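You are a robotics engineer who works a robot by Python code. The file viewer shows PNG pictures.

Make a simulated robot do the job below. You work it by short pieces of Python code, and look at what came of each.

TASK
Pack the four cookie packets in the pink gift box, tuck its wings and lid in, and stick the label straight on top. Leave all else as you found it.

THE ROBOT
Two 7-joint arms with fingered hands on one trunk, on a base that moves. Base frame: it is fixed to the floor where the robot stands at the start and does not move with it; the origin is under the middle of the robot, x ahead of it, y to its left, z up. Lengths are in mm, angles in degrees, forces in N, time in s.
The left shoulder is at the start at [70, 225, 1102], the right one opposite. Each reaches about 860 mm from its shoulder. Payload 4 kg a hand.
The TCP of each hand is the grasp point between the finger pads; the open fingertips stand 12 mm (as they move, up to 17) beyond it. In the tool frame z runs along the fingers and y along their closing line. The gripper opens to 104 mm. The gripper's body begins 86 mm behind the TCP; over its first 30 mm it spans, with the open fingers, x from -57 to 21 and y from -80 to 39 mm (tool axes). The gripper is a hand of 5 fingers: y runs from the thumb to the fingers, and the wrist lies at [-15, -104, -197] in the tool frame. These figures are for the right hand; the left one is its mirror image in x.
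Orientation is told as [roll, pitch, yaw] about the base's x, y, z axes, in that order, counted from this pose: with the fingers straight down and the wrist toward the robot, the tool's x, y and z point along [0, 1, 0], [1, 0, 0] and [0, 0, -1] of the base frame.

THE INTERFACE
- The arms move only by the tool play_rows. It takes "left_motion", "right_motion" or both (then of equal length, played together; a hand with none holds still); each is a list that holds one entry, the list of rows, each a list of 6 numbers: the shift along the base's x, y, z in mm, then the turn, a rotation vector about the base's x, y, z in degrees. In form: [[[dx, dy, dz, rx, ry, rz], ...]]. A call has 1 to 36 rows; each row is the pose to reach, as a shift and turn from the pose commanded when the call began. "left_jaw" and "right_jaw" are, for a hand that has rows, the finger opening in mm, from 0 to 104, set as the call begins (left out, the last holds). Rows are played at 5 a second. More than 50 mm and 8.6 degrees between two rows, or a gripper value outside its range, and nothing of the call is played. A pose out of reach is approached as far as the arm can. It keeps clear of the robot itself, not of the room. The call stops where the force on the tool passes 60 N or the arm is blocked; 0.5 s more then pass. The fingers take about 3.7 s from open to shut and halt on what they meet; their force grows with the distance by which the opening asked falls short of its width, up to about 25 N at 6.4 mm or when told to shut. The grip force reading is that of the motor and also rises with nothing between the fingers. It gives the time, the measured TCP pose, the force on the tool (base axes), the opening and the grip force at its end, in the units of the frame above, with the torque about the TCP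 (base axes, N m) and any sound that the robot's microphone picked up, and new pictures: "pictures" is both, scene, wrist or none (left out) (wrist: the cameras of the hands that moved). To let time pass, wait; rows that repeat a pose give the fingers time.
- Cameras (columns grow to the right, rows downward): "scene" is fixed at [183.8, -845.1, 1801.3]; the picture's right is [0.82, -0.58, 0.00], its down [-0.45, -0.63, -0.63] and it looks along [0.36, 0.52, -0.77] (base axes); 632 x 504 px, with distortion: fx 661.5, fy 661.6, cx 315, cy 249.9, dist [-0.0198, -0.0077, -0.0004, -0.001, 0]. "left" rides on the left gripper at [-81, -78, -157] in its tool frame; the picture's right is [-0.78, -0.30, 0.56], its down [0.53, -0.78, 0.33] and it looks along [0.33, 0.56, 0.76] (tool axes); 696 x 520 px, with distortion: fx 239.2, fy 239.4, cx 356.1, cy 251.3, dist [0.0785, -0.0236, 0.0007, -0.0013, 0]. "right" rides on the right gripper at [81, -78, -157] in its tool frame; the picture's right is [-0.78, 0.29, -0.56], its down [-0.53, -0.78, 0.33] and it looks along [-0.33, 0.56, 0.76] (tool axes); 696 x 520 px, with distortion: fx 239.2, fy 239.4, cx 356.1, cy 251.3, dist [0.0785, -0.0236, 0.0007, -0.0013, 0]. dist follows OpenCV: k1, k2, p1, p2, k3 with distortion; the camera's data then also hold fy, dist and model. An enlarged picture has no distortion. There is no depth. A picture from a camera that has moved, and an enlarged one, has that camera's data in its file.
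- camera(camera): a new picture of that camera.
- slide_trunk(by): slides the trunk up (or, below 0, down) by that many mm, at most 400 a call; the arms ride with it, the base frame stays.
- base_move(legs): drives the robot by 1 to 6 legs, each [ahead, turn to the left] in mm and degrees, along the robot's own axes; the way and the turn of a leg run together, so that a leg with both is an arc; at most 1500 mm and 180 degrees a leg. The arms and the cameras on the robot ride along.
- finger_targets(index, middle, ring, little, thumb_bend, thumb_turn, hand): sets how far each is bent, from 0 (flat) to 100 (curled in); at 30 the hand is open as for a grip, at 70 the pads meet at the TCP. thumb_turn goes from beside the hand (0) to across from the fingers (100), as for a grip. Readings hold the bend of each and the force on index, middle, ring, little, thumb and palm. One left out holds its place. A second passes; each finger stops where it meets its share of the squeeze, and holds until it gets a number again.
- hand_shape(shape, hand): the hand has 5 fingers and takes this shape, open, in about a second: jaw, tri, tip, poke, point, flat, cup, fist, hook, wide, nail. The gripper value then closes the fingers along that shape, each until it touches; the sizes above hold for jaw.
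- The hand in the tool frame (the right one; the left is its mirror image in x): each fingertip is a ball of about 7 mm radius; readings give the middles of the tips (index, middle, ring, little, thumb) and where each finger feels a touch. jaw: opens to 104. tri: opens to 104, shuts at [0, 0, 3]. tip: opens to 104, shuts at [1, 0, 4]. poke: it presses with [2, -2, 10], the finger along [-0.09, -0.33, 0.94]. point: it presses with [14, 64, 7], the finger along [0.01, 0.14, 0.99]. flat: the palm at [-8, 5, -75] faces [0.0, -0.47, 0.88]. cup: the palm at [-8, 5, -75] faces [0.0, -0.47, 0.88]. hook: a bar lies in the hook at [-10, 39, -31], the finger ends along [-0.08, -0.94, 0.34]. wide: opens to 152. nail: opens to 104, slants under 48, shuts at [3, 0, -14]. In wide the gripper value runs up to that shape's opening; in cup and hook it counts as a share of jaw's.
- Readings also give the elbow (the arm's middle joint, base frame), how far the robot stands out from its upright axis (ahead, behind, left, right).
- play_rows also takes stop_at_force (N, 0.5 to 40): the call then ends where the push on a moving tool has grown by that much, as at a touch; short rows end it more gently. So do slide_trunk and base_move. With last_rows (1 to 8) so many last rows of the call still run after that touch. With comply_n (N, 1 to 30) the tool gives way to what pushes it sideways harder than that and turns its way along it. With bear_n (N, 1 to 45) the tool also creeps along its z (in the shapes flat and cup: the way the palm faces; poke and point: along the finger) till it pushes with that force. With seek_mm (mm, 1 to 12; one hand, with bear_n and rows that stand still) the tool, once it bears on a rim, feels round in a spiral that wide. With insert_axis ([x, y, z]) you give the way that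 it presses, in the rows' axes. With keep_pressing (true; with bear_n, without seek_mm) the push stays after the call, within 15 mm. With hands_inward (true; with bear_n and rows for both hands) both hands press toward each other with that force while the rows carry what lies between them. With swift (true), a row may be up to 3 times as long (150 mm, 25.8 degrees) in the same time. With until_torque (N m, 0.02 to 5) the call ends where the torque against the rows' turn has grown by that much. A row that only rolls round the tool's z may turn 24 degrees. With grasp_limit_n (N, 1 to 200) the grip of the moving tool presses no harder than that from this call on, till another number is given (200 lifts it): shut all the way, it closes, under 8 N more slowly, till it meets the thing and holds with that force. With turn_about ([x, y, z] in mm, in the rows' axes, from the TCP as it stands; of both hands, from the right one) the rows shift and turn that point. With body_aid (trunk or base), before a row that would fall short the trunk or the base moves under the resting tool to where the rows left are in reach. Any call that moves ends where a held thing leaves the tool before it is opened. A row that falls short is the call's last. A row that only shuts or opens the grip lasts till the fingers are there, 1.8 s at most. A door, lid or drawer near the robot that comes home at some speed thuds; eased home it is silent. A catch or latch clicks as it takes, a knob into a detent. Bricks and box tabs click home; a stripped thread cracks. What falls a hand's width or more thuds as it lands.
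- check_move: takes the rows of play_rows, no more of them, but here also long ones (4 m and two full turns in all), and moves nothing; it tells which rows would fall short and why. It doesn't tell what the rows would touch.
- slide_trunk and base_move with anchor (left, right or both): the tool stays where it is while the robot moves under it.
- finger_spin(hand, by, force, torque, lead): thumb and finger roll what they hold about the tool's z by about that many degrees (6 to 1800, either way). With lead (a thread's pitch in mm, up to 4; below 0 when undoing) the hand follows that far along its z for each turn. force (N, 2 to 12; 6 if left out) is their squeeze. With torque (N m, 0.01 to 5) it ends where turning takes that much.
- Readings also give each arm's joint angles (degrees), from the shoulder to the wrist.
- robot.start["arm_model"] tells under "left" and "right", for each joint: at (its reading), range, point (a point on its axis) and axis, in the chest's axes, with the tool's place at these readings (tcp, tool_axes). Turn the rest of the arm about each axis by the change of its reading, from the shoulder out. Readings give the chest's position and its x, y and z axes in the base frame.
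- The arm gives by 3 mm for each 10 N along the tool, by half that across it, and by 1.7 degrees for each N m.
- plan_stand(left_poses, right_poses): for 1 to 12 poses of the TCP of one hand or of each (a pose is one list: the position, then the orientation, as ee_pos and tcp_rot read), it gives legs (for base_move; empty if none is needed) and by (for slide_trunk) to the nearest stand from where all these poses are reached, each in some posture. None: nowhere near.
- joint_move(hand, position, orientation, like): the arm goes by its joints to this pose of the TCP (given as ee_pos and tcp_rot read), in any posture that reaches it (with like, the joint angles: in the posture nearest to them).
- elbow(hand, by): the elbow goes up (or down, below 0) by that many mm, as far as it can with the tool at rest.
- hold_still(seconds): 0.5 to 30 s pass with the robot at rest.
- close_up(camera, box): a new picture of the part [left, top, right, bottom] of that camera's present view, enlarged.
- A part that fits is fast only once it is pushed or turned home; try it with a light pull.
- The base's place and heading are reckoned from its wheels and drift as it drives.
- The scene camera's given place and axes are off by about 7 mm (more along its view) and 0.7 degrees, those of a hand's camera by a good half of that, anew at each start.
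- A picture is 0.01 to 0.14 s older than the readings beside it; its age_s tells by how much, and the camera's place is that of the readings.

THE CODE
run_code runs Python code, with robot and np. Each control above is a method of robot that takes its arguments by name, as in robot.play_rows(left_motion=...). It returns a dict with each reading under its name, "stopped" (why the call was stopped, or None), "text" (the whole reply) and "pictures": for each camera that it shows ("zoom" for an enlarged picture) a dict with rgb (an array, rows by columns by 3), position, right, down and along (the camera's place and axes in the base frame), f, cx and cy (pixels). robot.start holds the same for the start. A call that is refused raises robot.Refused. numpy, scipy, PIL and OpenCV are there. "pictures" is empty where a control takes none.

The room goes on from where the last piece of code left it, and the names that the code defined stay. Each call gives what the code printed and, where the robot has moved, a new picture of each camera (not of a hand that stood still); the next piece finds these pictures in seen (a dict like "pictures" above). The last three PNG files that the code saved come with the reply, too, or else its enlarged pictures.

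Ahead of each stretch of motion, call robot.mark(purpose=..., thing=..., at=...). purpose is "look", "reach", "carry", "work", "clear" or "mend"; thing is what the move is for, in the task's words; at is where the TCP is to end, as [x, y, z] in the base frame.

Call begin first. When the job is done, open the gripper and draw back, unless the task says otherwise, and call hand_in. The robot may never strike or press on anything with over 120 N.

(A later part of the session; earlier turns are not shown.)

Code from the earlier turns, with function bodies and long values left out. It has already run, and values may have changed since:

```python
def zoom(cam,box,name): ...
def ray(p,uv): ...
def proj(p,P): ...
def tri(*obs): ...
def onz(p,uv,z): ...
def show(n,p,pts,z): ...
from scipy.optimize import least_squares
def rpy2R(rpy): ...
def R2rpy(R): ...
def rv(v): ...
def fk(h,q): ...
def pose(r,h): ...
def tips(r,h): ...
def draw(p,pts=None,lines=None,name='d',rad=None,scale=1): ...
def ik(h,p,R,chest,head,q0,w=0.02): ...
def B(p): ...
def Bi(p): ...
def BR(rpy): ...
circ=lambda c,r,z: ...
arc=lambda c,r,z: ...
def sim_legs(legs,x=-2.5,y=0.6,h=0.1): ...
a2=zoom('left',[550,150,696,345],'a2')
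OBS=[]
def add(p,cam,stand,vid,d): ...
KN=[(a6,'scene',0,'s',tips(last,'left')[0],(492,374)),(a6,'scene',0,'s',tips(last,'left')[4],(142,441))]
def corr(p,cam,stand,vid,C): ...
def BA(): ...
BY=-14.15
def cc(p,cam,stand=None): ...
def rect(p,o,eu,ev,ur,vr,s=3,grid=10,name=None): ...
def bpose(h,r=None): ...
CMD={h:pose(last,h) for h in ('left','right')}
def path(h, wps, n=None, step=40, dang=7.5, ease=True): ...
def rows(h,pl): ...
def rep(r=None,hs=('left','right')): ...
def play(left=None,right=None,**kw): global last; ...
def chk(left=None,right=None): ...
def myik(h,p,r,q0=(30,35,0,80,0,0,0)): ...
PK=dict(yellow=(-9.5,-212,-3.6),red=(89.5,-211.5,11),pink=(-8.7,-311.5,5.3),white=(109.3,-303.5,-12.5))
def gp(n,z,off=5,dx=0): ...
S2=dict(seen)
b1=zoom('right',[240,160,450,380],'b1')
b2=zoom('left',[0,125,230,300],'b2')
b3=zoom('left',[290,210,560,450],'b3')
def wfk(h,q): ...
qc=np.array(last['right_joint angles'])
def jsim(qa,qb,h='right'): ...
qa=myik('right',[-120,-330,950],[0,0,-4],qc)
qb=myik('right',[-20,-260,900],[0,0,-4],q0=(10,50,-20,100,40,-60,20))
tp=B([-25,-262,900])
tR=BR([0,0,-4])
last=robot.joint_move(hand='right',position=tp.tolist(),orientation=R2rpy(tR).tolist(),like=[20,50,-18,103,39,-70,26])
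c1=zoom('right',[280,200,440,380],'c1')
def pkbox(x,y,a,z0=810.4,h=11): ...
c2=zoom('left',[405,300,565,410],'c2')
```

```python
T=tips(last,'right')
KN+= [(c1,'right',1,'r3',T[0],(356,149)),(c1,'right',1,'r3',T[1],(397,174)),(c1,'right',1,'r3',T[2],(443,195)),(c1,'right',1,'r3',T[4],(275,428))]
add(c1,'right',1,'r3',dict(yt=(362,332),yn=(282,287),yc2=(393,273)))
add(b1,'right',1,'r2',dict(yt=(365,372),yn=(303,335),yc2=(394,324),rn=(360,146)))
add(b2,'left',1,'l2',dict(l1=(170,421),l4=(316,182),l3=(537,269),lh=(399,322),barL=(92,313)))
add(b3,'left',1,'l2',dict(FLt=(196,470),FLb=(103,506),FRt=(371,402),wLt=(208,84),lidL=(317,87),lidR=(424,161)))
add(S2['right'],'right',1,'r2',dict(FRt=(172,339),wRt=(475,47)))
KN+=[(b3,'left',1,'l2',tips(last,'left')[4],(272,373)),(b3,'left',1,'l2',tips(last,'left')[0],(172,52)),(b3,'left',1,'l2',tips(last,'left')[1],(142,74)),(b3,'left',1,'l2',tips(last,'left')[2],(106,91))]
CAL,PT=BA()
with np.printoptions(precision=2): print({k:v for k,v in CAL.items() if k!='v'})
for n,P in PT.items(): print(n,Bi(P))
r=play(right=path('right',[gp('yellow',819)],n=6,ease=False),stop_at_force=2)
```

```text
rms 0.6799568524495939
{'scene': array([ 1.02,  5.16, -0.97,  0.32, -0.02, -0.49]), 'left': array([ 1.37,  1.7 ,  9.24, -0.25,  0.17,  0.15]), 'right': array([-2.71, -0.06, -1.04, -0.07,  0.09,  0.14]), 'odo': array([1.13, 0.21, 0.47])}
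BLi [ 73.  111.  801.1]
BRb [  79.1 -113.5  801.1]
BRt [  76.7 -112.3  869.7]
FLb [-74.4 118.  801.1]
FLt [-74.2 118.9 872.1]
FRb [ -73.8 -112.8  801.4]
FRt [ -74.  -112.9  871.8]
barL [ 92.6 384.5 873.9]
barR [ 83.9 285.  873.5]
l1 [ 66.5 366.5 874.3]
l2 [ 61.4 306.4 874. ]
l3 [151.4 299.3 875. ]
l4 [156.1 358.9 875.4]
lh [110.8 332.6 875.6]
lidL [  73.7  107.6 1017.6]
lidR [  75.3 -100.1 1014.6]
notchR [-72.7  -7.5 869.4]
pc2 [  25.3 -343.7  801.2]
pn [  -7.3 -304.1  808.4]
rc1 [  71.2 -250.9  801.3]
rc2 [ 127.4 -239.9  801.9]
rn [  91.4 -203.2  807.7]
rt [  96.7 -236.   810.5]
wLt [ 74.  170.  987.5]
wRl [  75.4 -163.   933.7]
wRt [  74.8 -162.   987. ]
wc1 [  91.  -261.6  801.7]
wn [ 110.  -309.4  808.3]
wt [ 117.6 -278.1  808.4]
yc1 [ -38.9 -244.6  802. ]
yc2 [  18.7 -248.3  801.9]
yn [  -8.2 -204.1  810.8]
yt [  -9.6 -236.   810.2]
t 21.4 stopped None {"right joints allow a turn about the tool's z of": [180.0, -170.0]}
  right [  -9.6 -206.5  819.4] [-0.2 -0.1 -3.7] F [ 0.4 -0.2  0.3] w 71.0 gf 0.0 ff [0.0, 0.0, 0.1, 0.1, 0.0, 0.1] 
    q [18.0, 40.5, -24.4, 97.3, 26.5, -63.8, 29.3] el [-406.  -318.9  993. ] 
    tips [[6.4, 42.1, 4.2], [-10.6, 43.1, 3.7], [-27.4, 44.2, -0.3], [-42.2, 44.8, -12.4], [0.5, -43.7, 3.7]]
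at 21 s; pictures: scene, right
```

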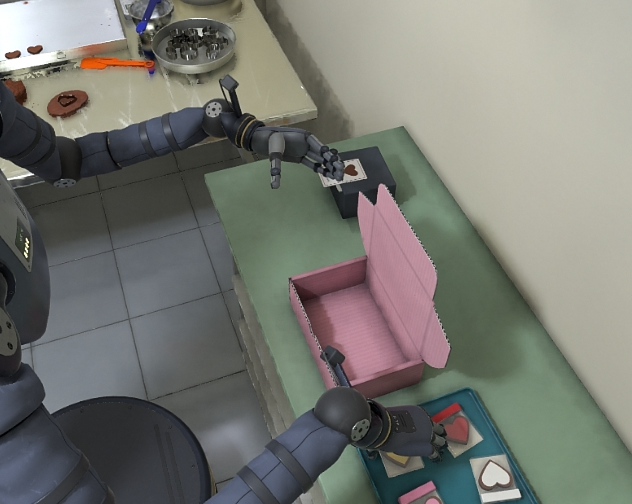

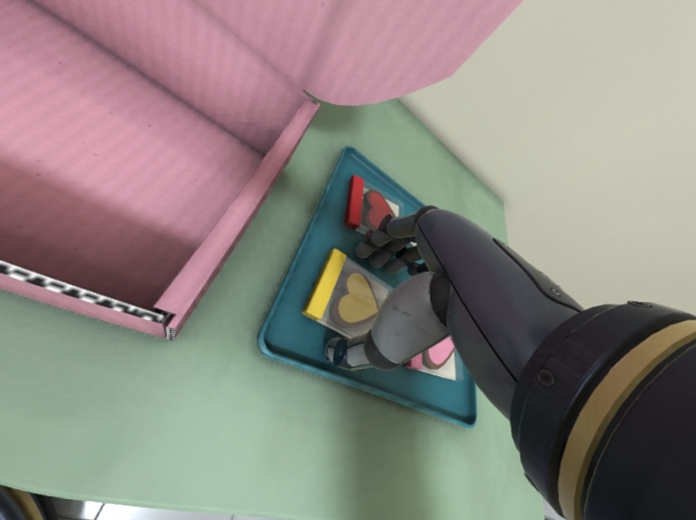

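```python
PK=dict(yellow=(-8.3,-210.5,-3.6),red=(91.8,-210,11),pink=(-6.8,-310.5,5.3),white=(111.6,-302.7,-12.5))
r=play(right=path('right',[gp('yellow',810)],n=4,ease=False),stop_at_force=2)
print(r['text'])
```

```text
t 22.7 stopped stopped in row 4 (right hand): the force on the tool changed by as much as was asked; the commanded pose now lies on the row's line, as far along as the tool got {'right_touch': [None, [-7.1, 42.8, 11.6], None, None, None], "right joints allow a turn about the tool's z of": [180.0, -150.0], 'stopped in row 4 (right hand)': "the force on the tool changed by as much as was asked; the commanded pose now lies on the row's line, as far along as the tool got"}
  right [  -8.2 -206.1  816.9] [-0.2 -0.2 -3.8] F [ 0.4 -0.7  1. ] w 70.9 gf 0.0 ff [0.0, 0.8, 0.0, 0.1, 0.0, 0.1] 
    q [18.0, 40.1, -24.5, 96.8, 26.1, -63.4, 29.3] el [-407.2 -315.2  990.6] 
    tips [[6.4, 42.1, 4.2], [-10.6, 43.1, 3.7], [-27.4, 44.2, -0.3], [-42.2, 44.8, -12.4], [0.5, -43.7, 3.7]]
t: 22.7
left_ee_pos: [651.1, -158.4, 1000.6]
left_tcp_rot: [-85.0, 0.0, -14.3]
left_wrist_force: [-0.5, -0.2, -0.5]
left_moment: [0.01, 0.0, 0.02]
left_gripper_width: 103.8
left_grip_force: 0.1
left_shape: jaw
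left_bend: [30.0, 30.0, 30.0, 30.0, 30.0, 97.0]
left_finger forces: [0.1, 0.0, 0.0, 0.0, 0.0, 0.1]
left_fingertips: [[-5.6, 58.0, 2.9], [11.0, 59.3, 3.4], [28.2, 60.1, -0.1], [42.3, 56.9, -18.7], [0.2, -59.0, 2.5]]
left_joint angles: [12.6, 25.3, -8.4, 96.1, 96.3, -45.1, 22.0]
left_elbow: [320.5, 180.9, 944.6]
right_ee_pos: [537.9, -575.9, 816.9]
right_tcp_rot: [-0.2, -0.2, -17.9]
right_wrist_force: [0.2, -0.8, 1.0]
right_moment: [0.0, -0.04, 0.01]
right_gripper_width: 70.9
right_grip_force: 0.0
right_shape: jaw
right_bend: [42.0, 42.0, 42.0, 42.0, 43.0, 99.0]
right_finger forces: [0.0, 0.8, 0.0, 0.1, 0.0, 0.1]
right_fingertips: [[6.4, 42.1, 4.2], [-10.6, 43.1, 3.7], [-27.4, 44.2, -0.3], [-42.2, 44.8, -12.4], [0.5, -43.7, 3.7]]
right_touch: [-, [-7.1, 42.8, 11.6], -, -, -]
right_joint angles: [18.0, 40.1, -24.5, 96.8, 26.1, -63.4, 29.3]
right_elbow: [124.3, -584.1, 990.6]
right joints allow a turn about the tool's z of: [180.0, -150.0]
trunk travel left (down, up): [-727.0, 213.0]
robot x, y, heading: [74.4, -126.2, -15.2]
stands out: [639.0, 270.0, 432.0, 510.0]
chest position: [76.4, -127.7, 1231.7]
chest axes: [[0.9656, -0.2602, 0.0001], [0.2602, 0.9656, 0.0], [-0.0001, 0.0001, 1.0]]
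stopped in row 4 (right hand): the force on the tool changed by as much as was asked; the commanded pose now lies on the row's line, as far along as the tool got
at 23 s; pictures: scene
```

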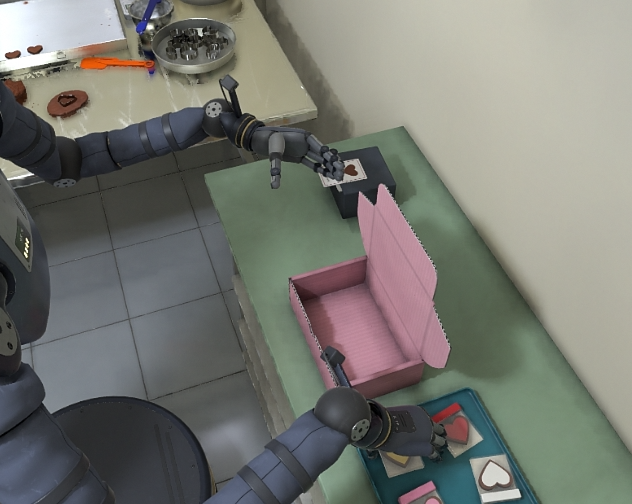

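```python
ZG=818
r=play(right=path('right',[gp('yellow',ZG)],n=1,ease=False)*6,right_jaw=48,grasp_limit_n=6)
_=zoom('right',[280,200,440,380],'c1')
```

```text
t 23.9 stopped None {'left_mean force': [0.09, -0.01, 0.03], 'right_mean force': [0.17, 0.07, 0.39], 'right_touch': [[6.2, 30.2, 4.2], [-12.2, 29.6, 3.5], [-26.8, 29.6, 1.8], None, [0.4, -28.8, 2.7]], "right joints allow a turn about the tool's z of": [180.0, -150.0]}
  right [  -8.7 -206.4  817.4] [-0.1  0.3 -3.3] F [ 0.5 -0.8 -0.6] w 55.1 gf 5.8 ff [3.0, 1.0, 0.9, 0.0, 5.0, 0.1] 
    q [18.4, 40.3, -24.6, 96.6, 27.1, -63.6, 28.6] el [-401.2 -318.3  992.5] 
    tips [[6.3, 35.3, 4.3], [-11.1, 36.0, 4.1], [-28.4, 34.9, 1.1], [-42.2, 32.3, -12.5], [0.1, -34.8, 2.8]]
at 24 s; pictures: scene, right, c1.png
```

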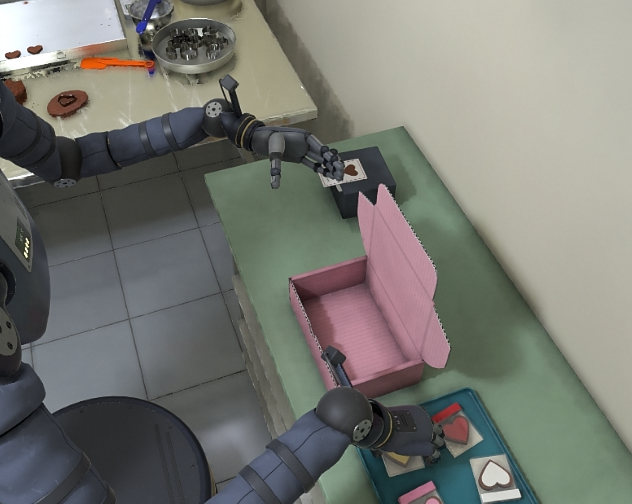

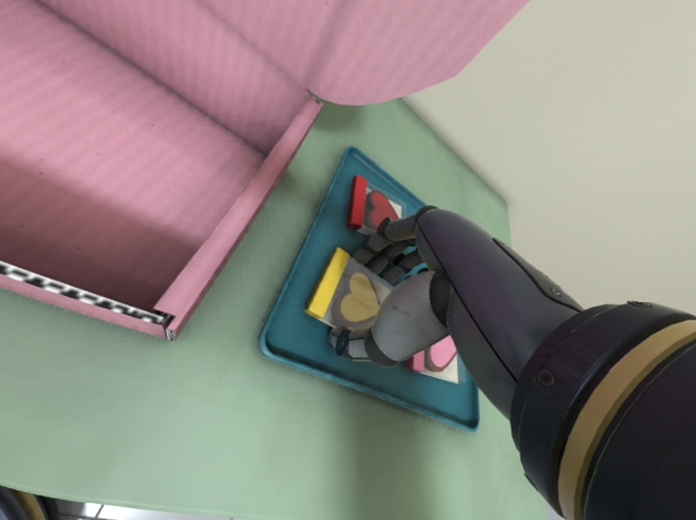

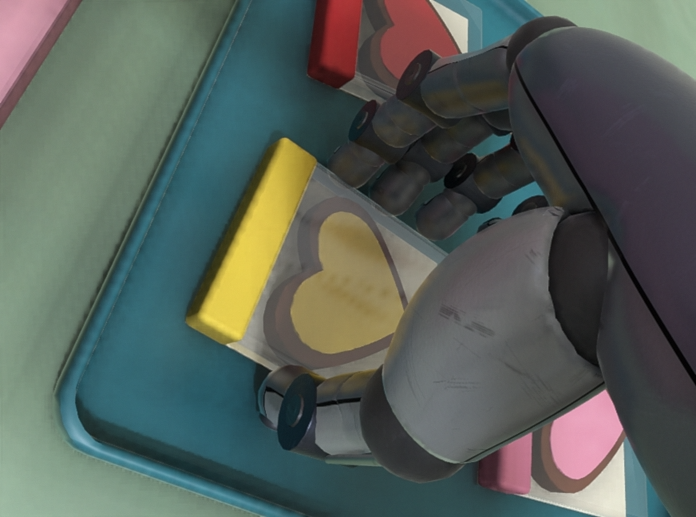

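```python
ZK={n:805.8 for n in ('yc1','yc2','rc1','rc2','wc1','pc2')}
def BA():
    names=sorted({n for o in OBS for n in o[4]});names=[n for n in names if len({o[3] for o in OBS if n in o[4]})>1]
    X0=np.array([tri(*[(o[0],o[4][n]) for o in OBS if n in o[4]])[0] for n in names])
    vids=sorted({o[3] for o in OBS if o[1]!='scene'});nv=len(vids)
    def un(x): return dict(scene=x[:6],left=x[6:12],right=x[12:18],odo=x[18:21],v={v:x[21+6*i:27+6*i] for i,v in enumerate(vids)}),x[21+6*nv:].reshape(-1,3)
    sig=np.r_[[5,5,8,.5,.5,.5],[2.5,2.5,4,.3,.3,.3]*2,[4,4,.5],[.7,.7,.7,.12,.12,.12]*nv]
    def f(x):
        C,X=un(x);res=[x[:21+6*nv]/sig]
        for p,cam,s,v,d in OBS:
            q=corr(p,cam,s,v,C);ns=[n for n in d if n in names]
            if not ns: continue
            P=X[[names.index(n) for n in ns]]
            dep=(P-q['position'])@q['along']
            sg=np.sqrt(1.0+(0.6*q['f']/dep)**2)
            res.append(((proj(q,P)-np.array([d[n] for n in ns]))/sg[:,None]).ravel())
        for p,cam,s,v,P,uv in KN:
            q=corr(p,cam,s,None,C);res.append((proj(q,P)[0]-uv)*((P-q['position'])@q['along'])/q['f']/1.5)
        Z=lambda n:X[names.index(n)][2]
        res.append([(Z(n)-z)/0.7 for n,z in ZK.items()])
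        res.append([(Z(a)-Z(b))/0.5 for a,b in [('FLt','FRt'),('FLb','FRb'),('FRb','BRb'),('lidL','lidR'),('wLt','wRt'),('l1','l2'),('l3','l4'),('barL','barR')]])
        return np.concatenate(res)
    s=least_squares(f,np.r_[np.zeros(21+6*nv),X0.ravel()],loss='soft_l1',f_scale=2)
    C,X=un(s.x);print('rms',np.sqrt(np.mean(s.fun[21+6*nv:]**2)))
    return C,dict(zip(names,X))
CAL,PT=BA()
with np.printoptions(precision=2): print({k:v for k,v in CAL.items() if k!='v'})
for n,P in PT.items(): print(n,Bi(P))
```

```text
rms 0.6056200068605081
{'scene': array([ 1.15,  3.54,  2.66,  0.28, -0.05, -0.43]), 'left': array([ 1.25,  1.88,  9.24, -0.19,  0.33,  0.12]), 'right': array([-2.54, -0.76, -2.72, -0.06,  0.16,  0.16]), 'odo': array([ 1.1 , -0.35,  0.52])}
BLi [ 71.6 110.  804.8]
BRb [  78.2 -113.   803.9]
BRt [  75.6 -111.9  872.8]
FLb [-74.6 117.8 803.8]
FLt [-74.5 118.7 874.3]
FRb [ -73.9 -112.2  803.9]
FRt [ -74.4 -112.5  874.5]
barL [ 91.6 383.1 875.3]
barR [ 82.9 283.9 875.3]
l1 [ 65.7 365.3 875.7]
l2 [ 60.5 305.3 875.7]
l3 [150.1 298.3 876.7]
l4 [155.  357.7 876.7]
lh [109.7 331.5 877.1]
lidL [  73.4  107.3 1017.9]
lidR [  74.   -99.7 1017.5]
notchR [-73.1  -7.4 872.1]
pc2 [  24.  -342.   805.7]
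pn [  -8.2 -302.9  812.1]
rc1 [  69.7 -249.9  805.6]
rc2 [ 125.7 -239.   805.8]
rn [  90.  -202.5  811.3]
rt [  95.2 -235.1  814.2]
wLt [ 73.2 169.6 989. ]
wRl [  74.3 -162.4  936.6]
wRt [  73.9 -161.4  989.2]
wc1 [  89.5 -260.6  805.7]
wn [ 108.4 -308.2  812.2]
wt [ 116.  -277.   812.3]
yc1 [ -39.6 -243.7  805.8]
yc2 [  17.7 -247.3  805.7]
yn [  -9.  -203.3  814.3]
yt [ -10.4 -235.1  813.7]
at 24 s; pictures: none, as the robot has not moved
```

```python
BO=B([0.5,3,0])
PK=dict(yellow=(-9.5,-213,-3.6),red=(89.9,-212.3,11),pink=(-8.3,-312.2,5.3),white=(109.5,-304.6,-12.5))
Z0=[0,0,0]
robot.mark(purpose='carry',thing='yellow cookie packet',at=B([-3,44,819]).tolist())
r=play(right=path('right',[([-9,-205,865],[0,0,-3]),([-7,-160,904],Z0),([-5,-55,902],Z0),([-4,25,865],Z0),([-3,44,828],Z0)],step=36))
if not r['stopped']:
    r=play(right=path('right',[([-3,44,817.5],Z0)],n=4,ease=False),stop_at_force=2)
_=zoom('left',[290,290,470,450],'c2')
```

```text
t 27.3 stopped None {'right_touch': [[5.6, 30.3, 4.2], [-10.4, 29.6, 4.1], [-27.7, 27.8, 1.9], None, [0.0, -29.6, 2.7]], "right joints allow a turn about the tool's z of": [70.0, -150.0]}
  right [ -4.1  45.4 828.9] [0.4 0.  0.1] F [0.1 0.9 0.2] w 54.7 gf 5.9 ff [3.0, 1.0, 0.8, 0.0, 4.9, 0.1] 
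    q [30.3, 14.2, -45.4, 94.3, 5.7, -78.8, 45.2] el [-324.2 -183.1  958.6] 
    tips [[6.3, 35.3, 4.3], [-11.1, 36.0, 4.1], [-28.4, 34.9, 1.1], [-42.2, 32.3, -12.5], [0.1, -34.8, 2.8]]
t 28.6 stopped None {'right_touch': [[5.8, 30.8, 3.6], [-11.1, 30.1, 3.7], [-27.5, 28.8, 1.6], None, [-0.2, -29.4, 3.1]], "right joints allow a turn about the tool's z of": [70.0, -140.0]}
  right [ -2.6  44.2 816.1] [0.4 0.  0.1] F [ 0.8 -0.9 -0.3] w 54.7 gf 5.8 ff [3.0, 1.0, 0.9, 0.0, 4.9, 0.0] 
    q [29.5, 14.2, -45.6, 92.9, 5.1, -76.9, 45.4] el [-326.9 -179.3  956.4] 
    tips [[6.3, 35.3, 4.3], [-11.1, 36.0, 4.1], [-28.4, 34.9, 1.1], [-42.2, 32.3, -12.5], [0.1, -34.8, 2.8]]
at 29 s; pictures: scene, right, c2.png
```

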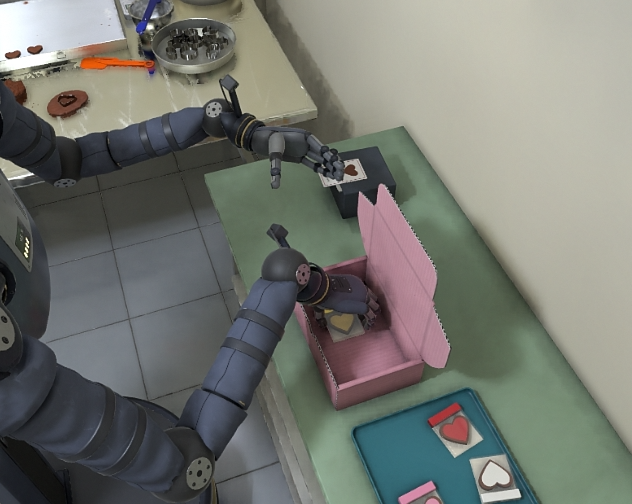

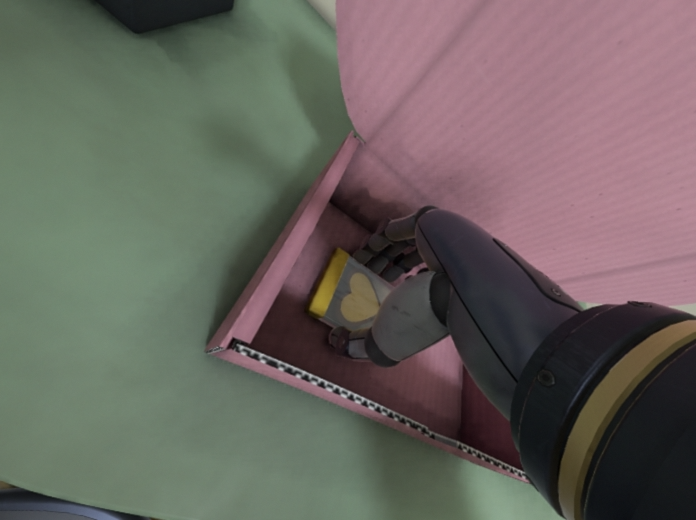

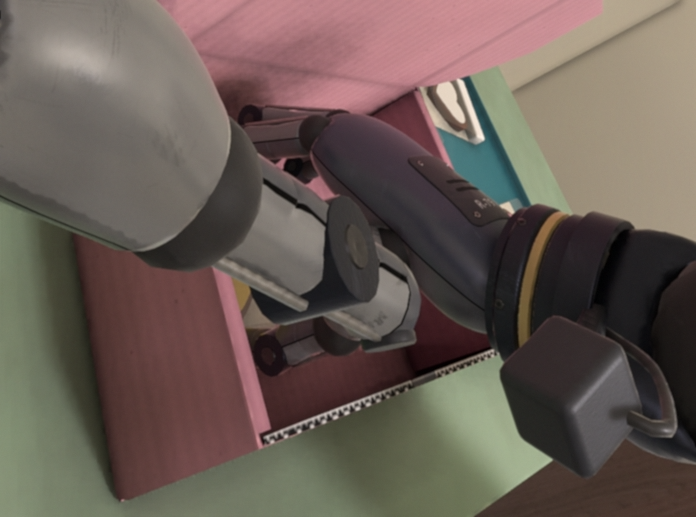

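```python
r=play(right=path('right',[([-3,44,812.5],Z0)],n=3,ease=False),stop_at_force=1.5)
```

```text
t 29.6 stopped stopped in row 3 (right hand): the force on the tool changed by as much as was asked; the commanded pose now lies on the row's line, as far along as the tool got {'right_touch': [[6.2, 29.1, 4.7], [-11.9, 31.1, 4.2], [-27.5, 28.8, 2.0], None, [-1.0, -29.0, 2.5]], "right joints allow a turn about the tool's z of": [70.0, -140.0], 'stopped in row 3 (right hand)': "the force on the tool changed by as much as was asked; the commanded pose now lies on the row's line, as far along as the tool got"}
  right [ -2.4  44.1 815.8] [ 0.4 -0.1  0.1] F [ 0.6  0.2 -0.2] w 54.2 gf 5.5 ff [3.0, 1.1, 1.1, 0.0, 5.2, 0.0] 
    q [29.4, 14.1, -45.6, 92.9, 5.0, -76.8, 45.4] el [-326.9 -179.3  956.4] 
    tips [[6.3, 35.3, 4.3], [-10.5, 35.5, 3.8], [-28.4, 34.9, 1.1], [-42.2, 32.3, -12.5], [0.1, -34.8, 2.8]]
at 30 s; pictures: scene
```

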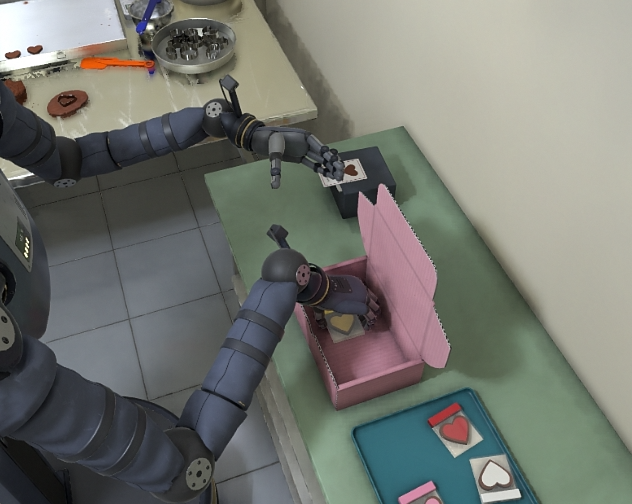

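```python
hold=lambda h,n:[CMD[h]]*n
robot.mark(purpose='clear',thing='yellow cookie packet',at=B([-3,44,816]).tolist())
r=play(right=hold('right',2),right_jaw=68)
robot.mark(purpose='reach',thing='red cookie packet',at=B(gp('red',ZG)[0]).tolist())
if r['right_gripper_width']>62:
    r=play(right=path('right',[([-5,30,860],Z0),([-8,-50,900],Z0),([-8,-150,903],Z0),([2,-208,895],[0,0,3]),([60,-218,865],[0,0,9]),gp('red',834)],step=38))
    c1=zoom('right',[280,200,440,380],'c1')
    draw(cc(c1,'right'),tips(last,'right'),pkbox(*PK['red'],z0=805.5),name='c1',rad=7)
```

```text
t 31.0 stopped None {'left_mean force': [-0.15, 0.05, -0.14], 'right_mean force': [0.0, 0.01, 0.34], "right joints allow a turn about the tool's z of": [70.0, -140.0]}
  right [ -2.4  44.1 815.6] [ 0.4 -0.1  0.1] F [-0.4  0.6 -0.7] w 67.9 gf 0.1 ff [0.0, 0.2, 0.0, 0.1, 0.0, 0.1] 
    q [29.4, 14.2, -45.6, 92.8, 5.0, -76.8, 45.4] el [-326.9 -179.3  956.4] 
    tips [[5.7, 41.8, 4.0], [-10.6, 41.5, 3.6], [-28.1, 42.1, 0.5], [-42.6, 43.8, -12.9], [0.0, -42.1, 3.2]]
t 34.6 stopped None {"right joints allow a turn about the tool's z of": [120.0, -60.0]}
  right [  87.5 -206.8  834.1] [-0.1  0.2 11.1] F [ 0.7 -0.6  0.2] w 67.9 gf 0.0 ff [0.1, 0.1, 0.0, 0.0, 0.0, 0.0] 
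    q [37.3, 32.9, -28.7, 71.2, 42.2, -58.5, -0.1] el [-319.6 -287.4 1017.8] 
    tips [[5.7, 41.8, 4.0], [-10.6, 41.5, 3.6], [-28.1, 42.1, 0.5], [-42.6, 43.8, -12.9], [0.0, -42.1, 3.2]]
at 35 s; pictures: scene, right, c1.png
```

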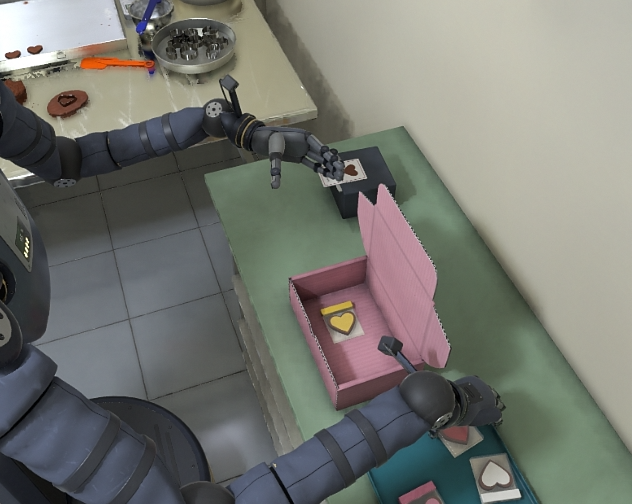

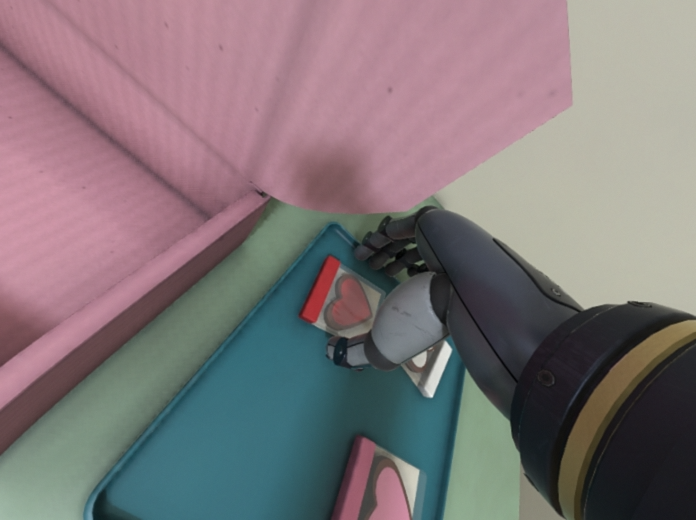

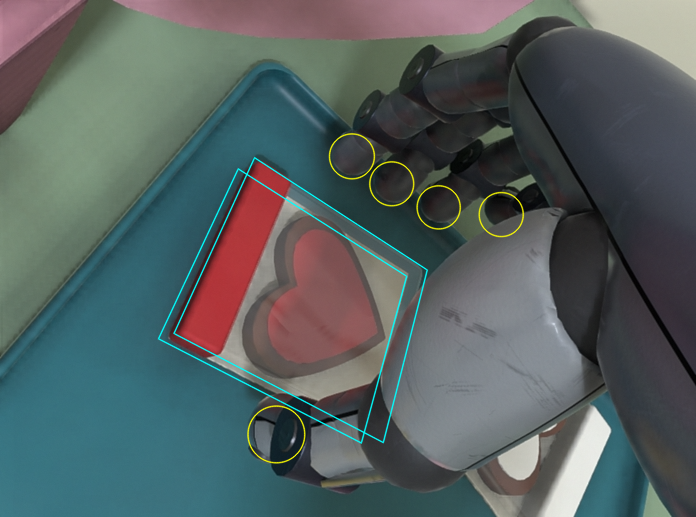

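```python
PK['red']=(90,-213.5,11)
def grip():
    r=play(right=hold('right',4),right_jaw=48,grasp_limit_n=6)
    return 52<r['right_gripper_width']<60 and r['right_finger forces'][4]>3
r=play(right=path('right',[gp('red',ZG)],n=3),stop_at_force=3)
if grip():
    robot.mark(purpose='carry',thing='red cookie packet',at=B([-3,-34,816]).tolist())
    r=play(right=path('right',[([78,-213,850],[0,0,10]),([8,-213,895],[0,0,4]),([-7,-150,904],Z0),([-5,-65,899],Z0),([-4,-35,865],Z0),([-3,-34,824],Z0)],step=36))
    if not r['stopped']:
        r=play(right=path('right',[([-3,-34,814],Z0)],n=3,ease=False),stop_at_force=1.5)
```

```text
t 35.6 stopped None {"right joints allow a turn about the tool's z of": [110.0, -60.0]}
  right [  88.2 -209.6  818.6] [-0.1  0.2 11.1] F [0.8 0.6 0.2] w 67.9 gf 0.0 ff [0.0, 0.0, 0.0, 0.0, 0.1, 0.0] 
    q [36.7, 32.2, -28.8, 69.0, 42.2, -56.2, -1.2] el [-319.1 -285.  1013.4] 
    tips [[5.7, 41.8, 4.0], [-10.6, 41.5, 3.6], [-28.1, 42.1, 0.5], [-42.6, 43.8, -12.9], [0.0, -42.1, 3.2]]
t 37.2 stopped None {'left_mean force': [0.13, 0.21, -0.1], 'right_mean force': [0.0, -0.05, 0.15], 'right_touch': [[6.4, 27.9, 3.6], [-10.6, 27.7, 3.4], [-28.0, 28.4, 3.7], None, [0.7, -31.1, 4.1]], "right joints allow a turn about the tool's z of": [110.0, -60.0]}
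  right [  88.  -208.3  818.1] [-0.1  0.2 11.1] F [0.5 0.6 0.3] w 53.4 gf 6.0 ff [4.0, 1.0, 0.7, 0.0, 5.9, 0.0] 
    q [36.7, 32.2, -28.8, 69.1, 42.1, -56.3, -1.1] el [-318.1 -285.2 1017.6] 
    tips [[6.1, 32.6, 3.9], [-10.8, 34.1, 4.6], [-28.5, 32.2, 0.4], [-41.7, 30.0, -11.9], [1.5, -35.7, 3.2]]
t 40.4 stopped None {'right_touch': [[6.6, 28.5, 5.0], [-11.3, 27.2, 4.0], [-28.0, 28.4, 5.5], None, [0.6, -30.8, 4.9]], "right joints allow a turn about the tool's z of": [90.0, -160.0]}
  right [ -4.3 -33.4 823.3] [-0.4  0.7  0.5] F [-0.8  0.5 -0.4] w 53.3 gf 6.4 ff [4.0, 1.0, 0.5, 0.0, 5.4, 0.1] 
    q [26.8, 23.2, -39.3, 98.0, 11.9, -75.4, 39.3] el [-350.5 -232.1  963.4] 
    tips [[6.1, 32.6, 3.9], [-10.8, 34.1, 4.6], [-28.5, 32.2, 0.4], [-41.7, 30.0, -11.9], [-0.6, -35.9, 2.7]]
t 41.6 stopped stopped in row 3 (right hand): the force on the tool changed by as much as was asked; the commanded pose now lies on the row's line, as far along as the tool got {'right_touch': [[6.5, 28.5, 3.5], [-10.1, 27.9, 4.5], [-27.8, 27.7, 3.9], None, [0.7, -31.5, 4.7]], "right joints allow a turn about the tool's z of": [90.0, -160.0], 'stopped in row 3 (right hand)': "the force on the tool changed by as much as was asked; the commanded pose now lies on the row's line, as far along as the tool got"}
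  right [ -5.1 -33.4 817.6] [-0.4  0.6  0.5] F [-0.5  0.3  0.2] w 53.4 gf 6.0 ff [4.2, 1.1, 0.8, 0.0, 5.8, 0.1] 
    q [26.4, 23.0, -39.4, 97.4, 11.5, -74.6, 39.3] el [-351.8 -233.   964.3] 
    tips [[6.1, 32.6, 3.9], [-10.8, 34.1, 4.6], [-28.5, 32.2, 0.4], [-41.7, 30.0, -11.9], [-0.6, -35.9, 2.7]]
at 42 s; pictures: scene, right
```

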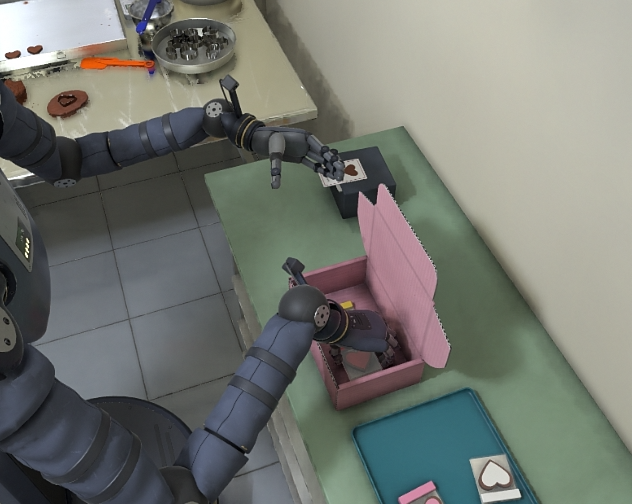

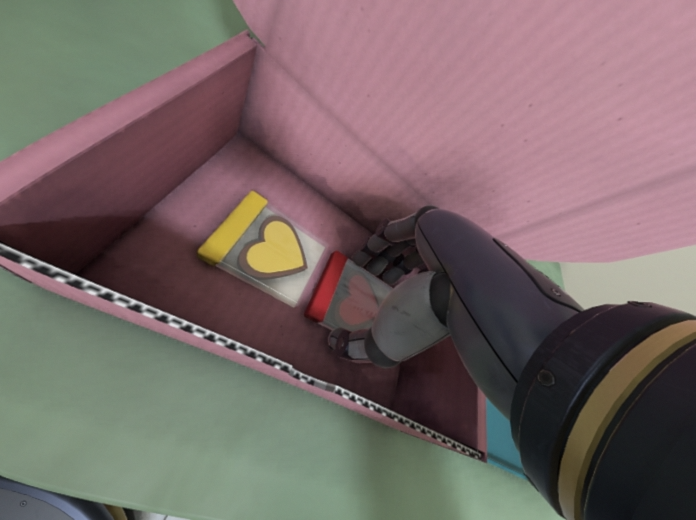

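```python
S3=dict(seen)
robot.mark(purpose='clear',thing='red cookie packet',at=B([-4,-34,817]).tolist())
r=play(right=hold('right',2),right_jaw=68)
robot.mark(purpose='reach',thing='pink cookie packet',at=B(gp('pink',ZG,3)[0]).tolist())
if r['right_gripper_width']>62:
    r=play(right=path('right',[([-5,-36,862],Z0),([-8,-75,900],Z0),([-8,-170,898],[0,0,2]),gp('pink',865,30),gp('pink',834,3)],step=38))
    c1=zoom('right',[280,200,440,380],'c1')
    draw(cc(c1,'right'),tips(last,'right'),pkbox(*PK['pink'],z0=805.5),name='c1',rad=7)
    c3=zoom('scene',[455,425,545,504],'c3')
```

```text
t 42.9 stopped None {'left_mean force': [0.06, -0.01, -0.14], 'right_mean force': [-0.08, -0.17, 0.27], "right joints allow a turn about the tool's z of": [90.0, -160.0]}
  right [ -5.2 -33.5 817.3] [-0.4  0.6  0.5] F [ 0.1 -0.1  0.1] w 70.6 gf 0.0 ff [0.0, 0.0, 0.0, 0.0, 0.1, 0.0] 
    q [26.4, 23.1, -39.4, 97.4, 11.5, -74.6, 39.3] el [-351.8 -233.   964.3] 
    tips [[6.3, 41.1, 4.5], [-11.3, 41.1, 4.4], [-28.4, 40.8, -0.3], [-43.3, 44.4, -12.8], [-0.4, -43.8, 3.1]]
t 46.2 stopped None {"right joints allow a turn about the tool's z of": [170.0, -100.0]}
  right [  -8.8 -309.4  835.8] [ 0.2 -0.2  4.5] F [-0.3  0.5  0. ] w 70.8 gf 0.1 ff [0.1, 0.1, 0.1, 0.1, 0.1, 0.0] 
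    q [17.3, 50.5, -17.9, 88.2, 49.5, -55.1, 5.2] el [-423.  -365.1 1033.7] 
    tips [[6.3, 41.1, 4.5], [-11.3, 41.1, 4.4], [-28.4, 40.8, -0.3], [-43.3, 44.4, -12.8], [-0.4, -43.8, 3.1]]
at 46 s; pictures: scene, right, c1.png, c3.png
```

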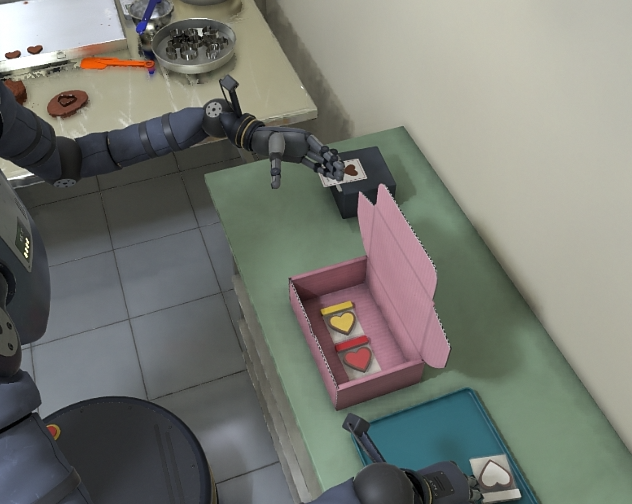

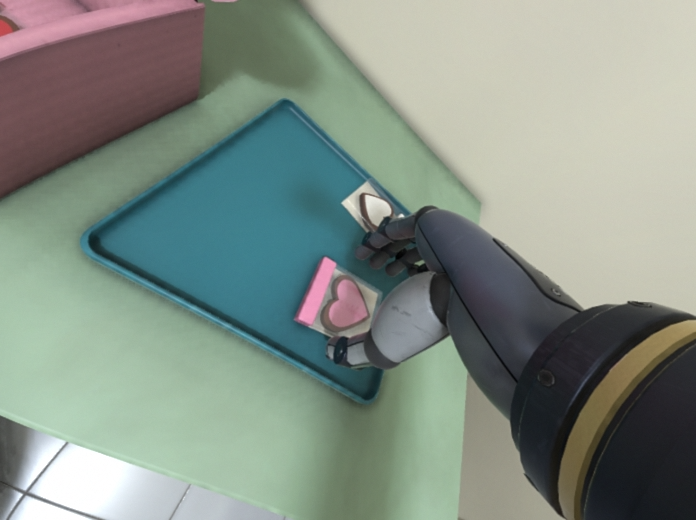

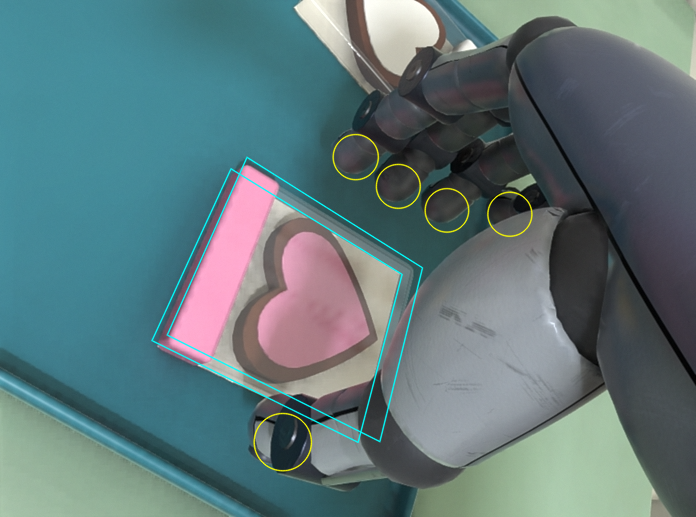

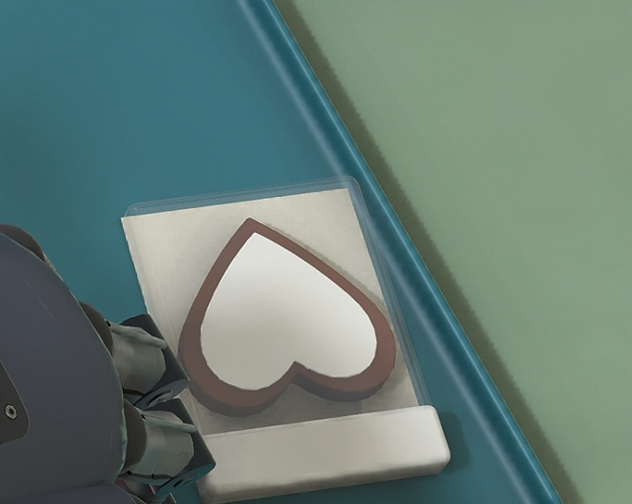

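```python
S4=dict(seen)
PK['pink']=(-9,-312.6,5.3)
r=play(right=path('right',[gp('pink',ZG-0.5,3,1)],n=3),stop_at_force=3)
if grip():
    robot.mark(purpose='carry',thing='pink cookie packet',at=B([-2,40,827]).tolist())
    r=play(right=path('right',[([-8,-290,860],[0,0,4]),([-7,-180,903],Z0),([-5,-55,902],Z0),([-4,22,870],Z0),([-2,40,835],Z0)],step=38))
    if not r['stopped']:
        r=play(right=path('right',[([-2,40,824.5],Z0)],n=3,ease=False),stop_at_force=1.5)
    c1=zoom('right',[270,200,450,400],'c1')
```

```text
t 47.3 stopped None {"right joints allow a turn about the tool's z of": [160.0, -90.0]}
  right [  -7.6 -309.8  817.7] [0.2 0.  5. ] F [ 0.6  0.2 -0.5] w 70.8 gf 0.1 ff [0.1, 0.1, 0.0, 0.0, 0.1, 0.0] 
    q [17.4, 49.3, -18.6, 85.6, 49.6, -53.1, 3.2] el [-420.1 -363.2 1028.2] 
    tips [[6.3, 41.1, 4.5], [-11.3, 41.1, 4.4], [-28.4, 40.8, -0.3], [-43.3, 44.4, -12.8], [-0.4, -43.8, 3.1]]
t 48.9 stopped None {'left_mean force': [-0.05, -0.29, -0.16], 'right_mean force': [0.15, -0.14, 0.19], 'right_touch': [[6.1, 29.4, 3.9], [-10.3, 29.2, 3.5], [-27.7, 29.5, 4.4], None, [0.1, -30.1, 4.2]], "right joints allow a turn about the tool's z of": [160.0, -90.0]}
  right [  -7.7 -310.   817.7] [ 0.1 -0.1  5.1] F [-0.2 -0.   0.4] w 54.7 gf 6.0 ff [3.1, 1.1, 1.3, 0.0, 5.4, 0.0] 
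    q [17.3, 49.3, -18.6, 85.6, 49.5, -53.0, 3.2] el [-420.1 -363.2 1028.2] 
    tips [[5.7, 35.4, 4.3], [-10.7, 35.1, 4.5], [-28.2, 33.3, 0.4], [-43.0, 31.0, -12.1], [-0.5, -34.6, 3.3]]
t 52.6 stopped None {'right_touch': [[6.1, 28.4, 3.3], [-11.5, 29.8, 5.9], [-27.0, 29.3, 6.4], None, [-1.2, -29.5, 3.9]], "right joints allow a turn about the tool's z of": [80.0, -150.0]}
  right [ -1.8  39.3 835.4] [ 0.  -0.1 -0.3] F [-0.9 -0.  -0.2] w 54.9 gf 6.1 ff [3.0, 1.3, 0.4, 0.1, 4.7, 0.0] 
    q [30.7, 14.7, -44.8, 95.1, 6.1, -79.9, 44.8] el [-324.  -185.9  961. ] 
    tips [[5.7, 35.4, 4.3], [-10.7, 35.1, 4.5], [-27.7, 32.6, 0.0], [-43.0, 31.0, -12.1], [-0.5, -35.1, 2.9]]
t 53.8 stopped stopped in row 3 (right hand): the force on the tool changed by as much as was asked; the commanded pose now lies on the row's line, as far along as the tool got {'right_touch': [[5.3, 29.0, 3.3], [-11.2, 28.3, 5.3], [-26.6, 29.8, 4.5], None, [0.5, -29.6, 3.9]], "right joints allow a turn about the tool's z of": [70.0, -150.0], 'stopped in row 3 (right hand)': "the force on the tool changed by as much as was asked; the commanded pose now lies on the row's line, as far along as the tool got"}
  right [ -2.2  39.4 830.1] [-0.1 -0.2 -0.4] F [-0.3  0.5  0.3] w 54.6 gf 6.4 ff [3.3, 1.1, 1.1, 0.1, 4.9, 0.0] 
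    q [30.2, 14.5, -44.9, 94.4, 5.6, -78.9, 45.0] el [-323.8 -185.6  958.5] 
    tips [[5.7, 33.8, 3.8], [-10.7, 35.1, 4.5], [-27.7, 32.6, 0.0], [-43.0, 31.0, -12.1], [-0.3, -34.5, 2.8]]
at 54 s; pictures: scene, right, c1.png
```

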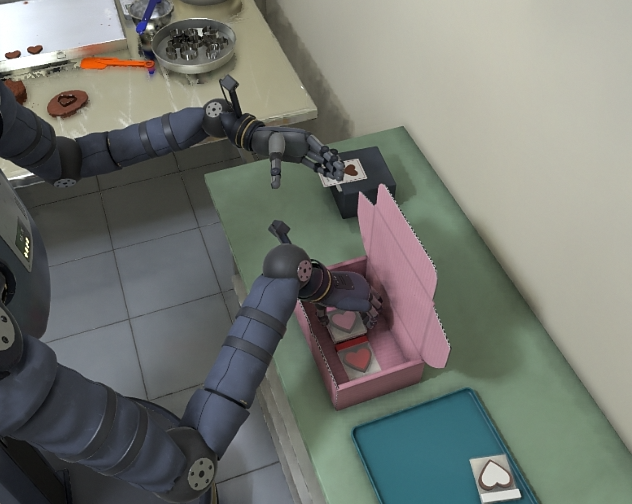

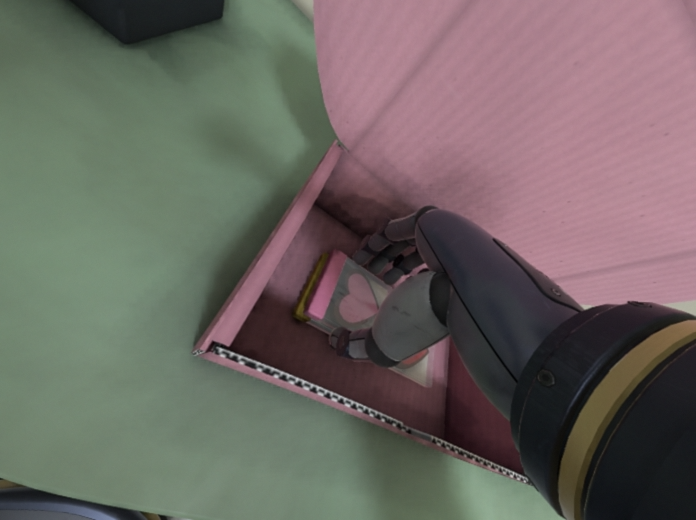

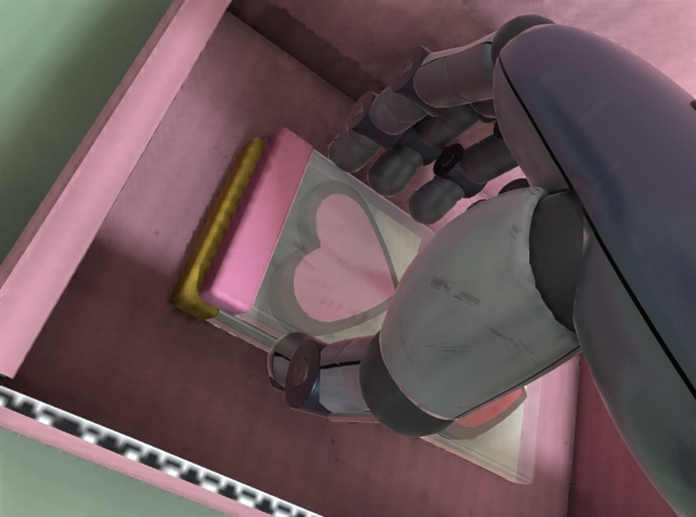

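```python
# rim top lines seen from two sides
def line_x(p,uvs,z): return np.array([Bi(onz(p,uv,z)) for uv in uvs])
for z in (808,811,814):
    print(z,'scene',line_x(cc(c3,'scene'),[(268,0),(551,503)],z).round(1).tolist(),'right',line_x(cc(S4['right'],'right'),[(293,104),(405,211)],z).round(1).tolist(),'left',line_x(cc(a2,'left'),[(200,199),(450,47)],z).round(1).tolist())
print(line_x(cc(c3,'scene'),[(121,218),(346,188)],805.8),line_x(cc(c3,'scene'),[(435,404),(450,450),(356,175)],816.5))
print(line_x(cc(S4['right'],'right'),[(341,204)],805.8))
_=rect(cc(c3,'scene'),[0,0,812],[0,-1,0],[1,0,0],[230,360],[60,170],s=6,name='d3')
```

```text
808 scene [[150.2, -226.7, 808.0], [149.1, -359.8, 808.0]] right [[151.4, -163.1, 808.0], [149.7, -339.3, 808.0]] left [[147.7, -189.2, 808.0], [154.0, -354.1, 808.0]]
811 scene [[148.9, -227.7, 811.0], [147.8, -360.4, 811.0]] right [[147.4, -164.2, 811.0], [145.7, -337.5, 811.0]] left [[146.7, -188.3, 811.0], [153.0, -352.4, 811.0]]
814 scene [[147.7, -228.7, 814.0], [146.5, -361.0, 814.0]] right [[143.4, -165.3, 814.0], [141.8, -335.8, 814.0]] left [[145.7, -187.4, 814.0], [151.9, -350.6, 814.0]]
[[  88.5 -263.6  805.8]
 [ 144.3 -275.9  805.8]] [[ 132.3 -332.2  816.5]
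 [ 129.9 -342.8  816.5]
 [ 143.8 -276.9  816.5]]
[[  86.7 -263.7  805.8]]
at 54 s; pictures: d3.png
```

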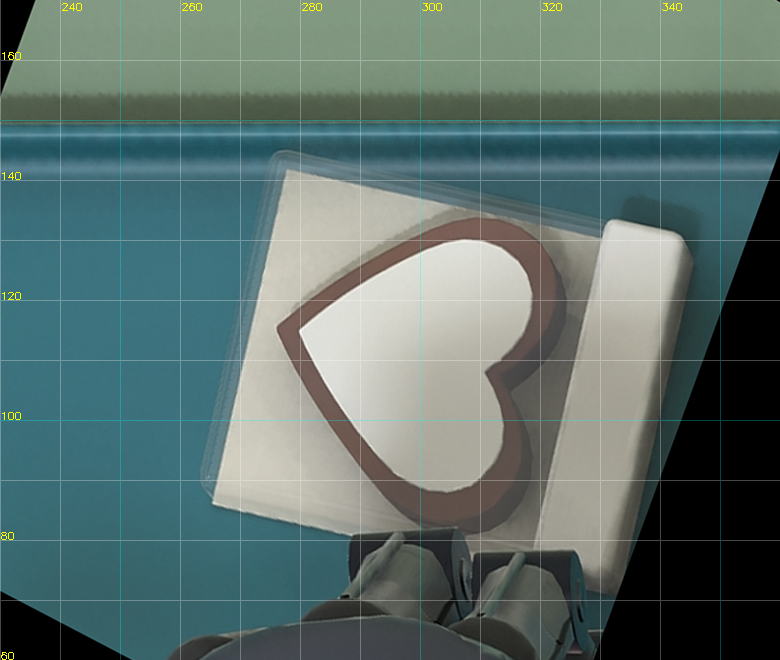

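```python
PK['white']=(108.6,-304.8,-12.5)
robot.mark(purpose='clear',thing='pink cookie packet',at=B([-2,40,829]).tolist())
r=play(right=path('right',[([-2,40,829],Z0)],n=2,ease=False),right_jaw=68)
robot.mark(purpose='reach',thing='white cookie packet',at=B(gp('white',ZG,0,-13)[0]).tolist())
if r['right_gripper_width']>62:
    r=play(right=path('right',[([-5,25,868],Z0),([-8,-55,901],Z0),([-8,-150,903],Z0),([6,-215,895],[0,0,-3]),([80,-285,862],[0,0,-10]),gp('white',831,0,-1)],step=38))
    c1=zoom('right',[280,200,440,380],'c1')
    draw(cc(c1,'right'),tips(last,'right'),pkbox(*PK['white'],z0=805.5),name='c1',rad=7)
    _=zoom('scene',[295,275,415,395],'c2')
```

```text
t 54.7 stopped None {"right joints allow a turn about the tool's z of": [70.0, -150.0]}
  right [ -2.1  39.9 826.4] [ 0.  -0.1 -0.3] F [-0.5 -0.6  0.8] w 66.2 gf 0.1 ff [0.0, 0.0, 0.0, 0.0, 0.0, 0.0] 
    q [30.2, 14.5, -44.9, 94.1, 5.6, -78.7, 45.0] el [-326.4 -182.2  963.4] 
    tips [[5.5, 39.7, 4.6], [-10.3, 39.6, 3.2], [-28.0, 39.3, -0.1], [-43.5, 39.1, -11.9], [-0.1, -41.3, 2.8]]
t 58.6 stopped None {"right joints allow a turn about the tool's z of": [80.0, -50.0]}
  right [ 107.8 -302.8  829.2] [  0.4  -0.2 -12.3] F [-0.5  0.5 -0.1] w 68.7 gf 0.0 ff [0.1, 0.0, 0.0, 0.0, 0.1, 0.0] 
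    q [39.7, 33.0, -24.1, 60.8, 30.8, -56.4, 16.1] el [-310.  -289.2 1028.5] 
    tips [[5.8, 41.1, 4.2], [-10.4, 40.4, 3.7], [-28.4, 41.3, 0.7], [-41.7, 39.4, -11.3], [0.3, -42.0, 2.7]]
at 59 s; pictures: scene, right, c1.png, c2.png
```

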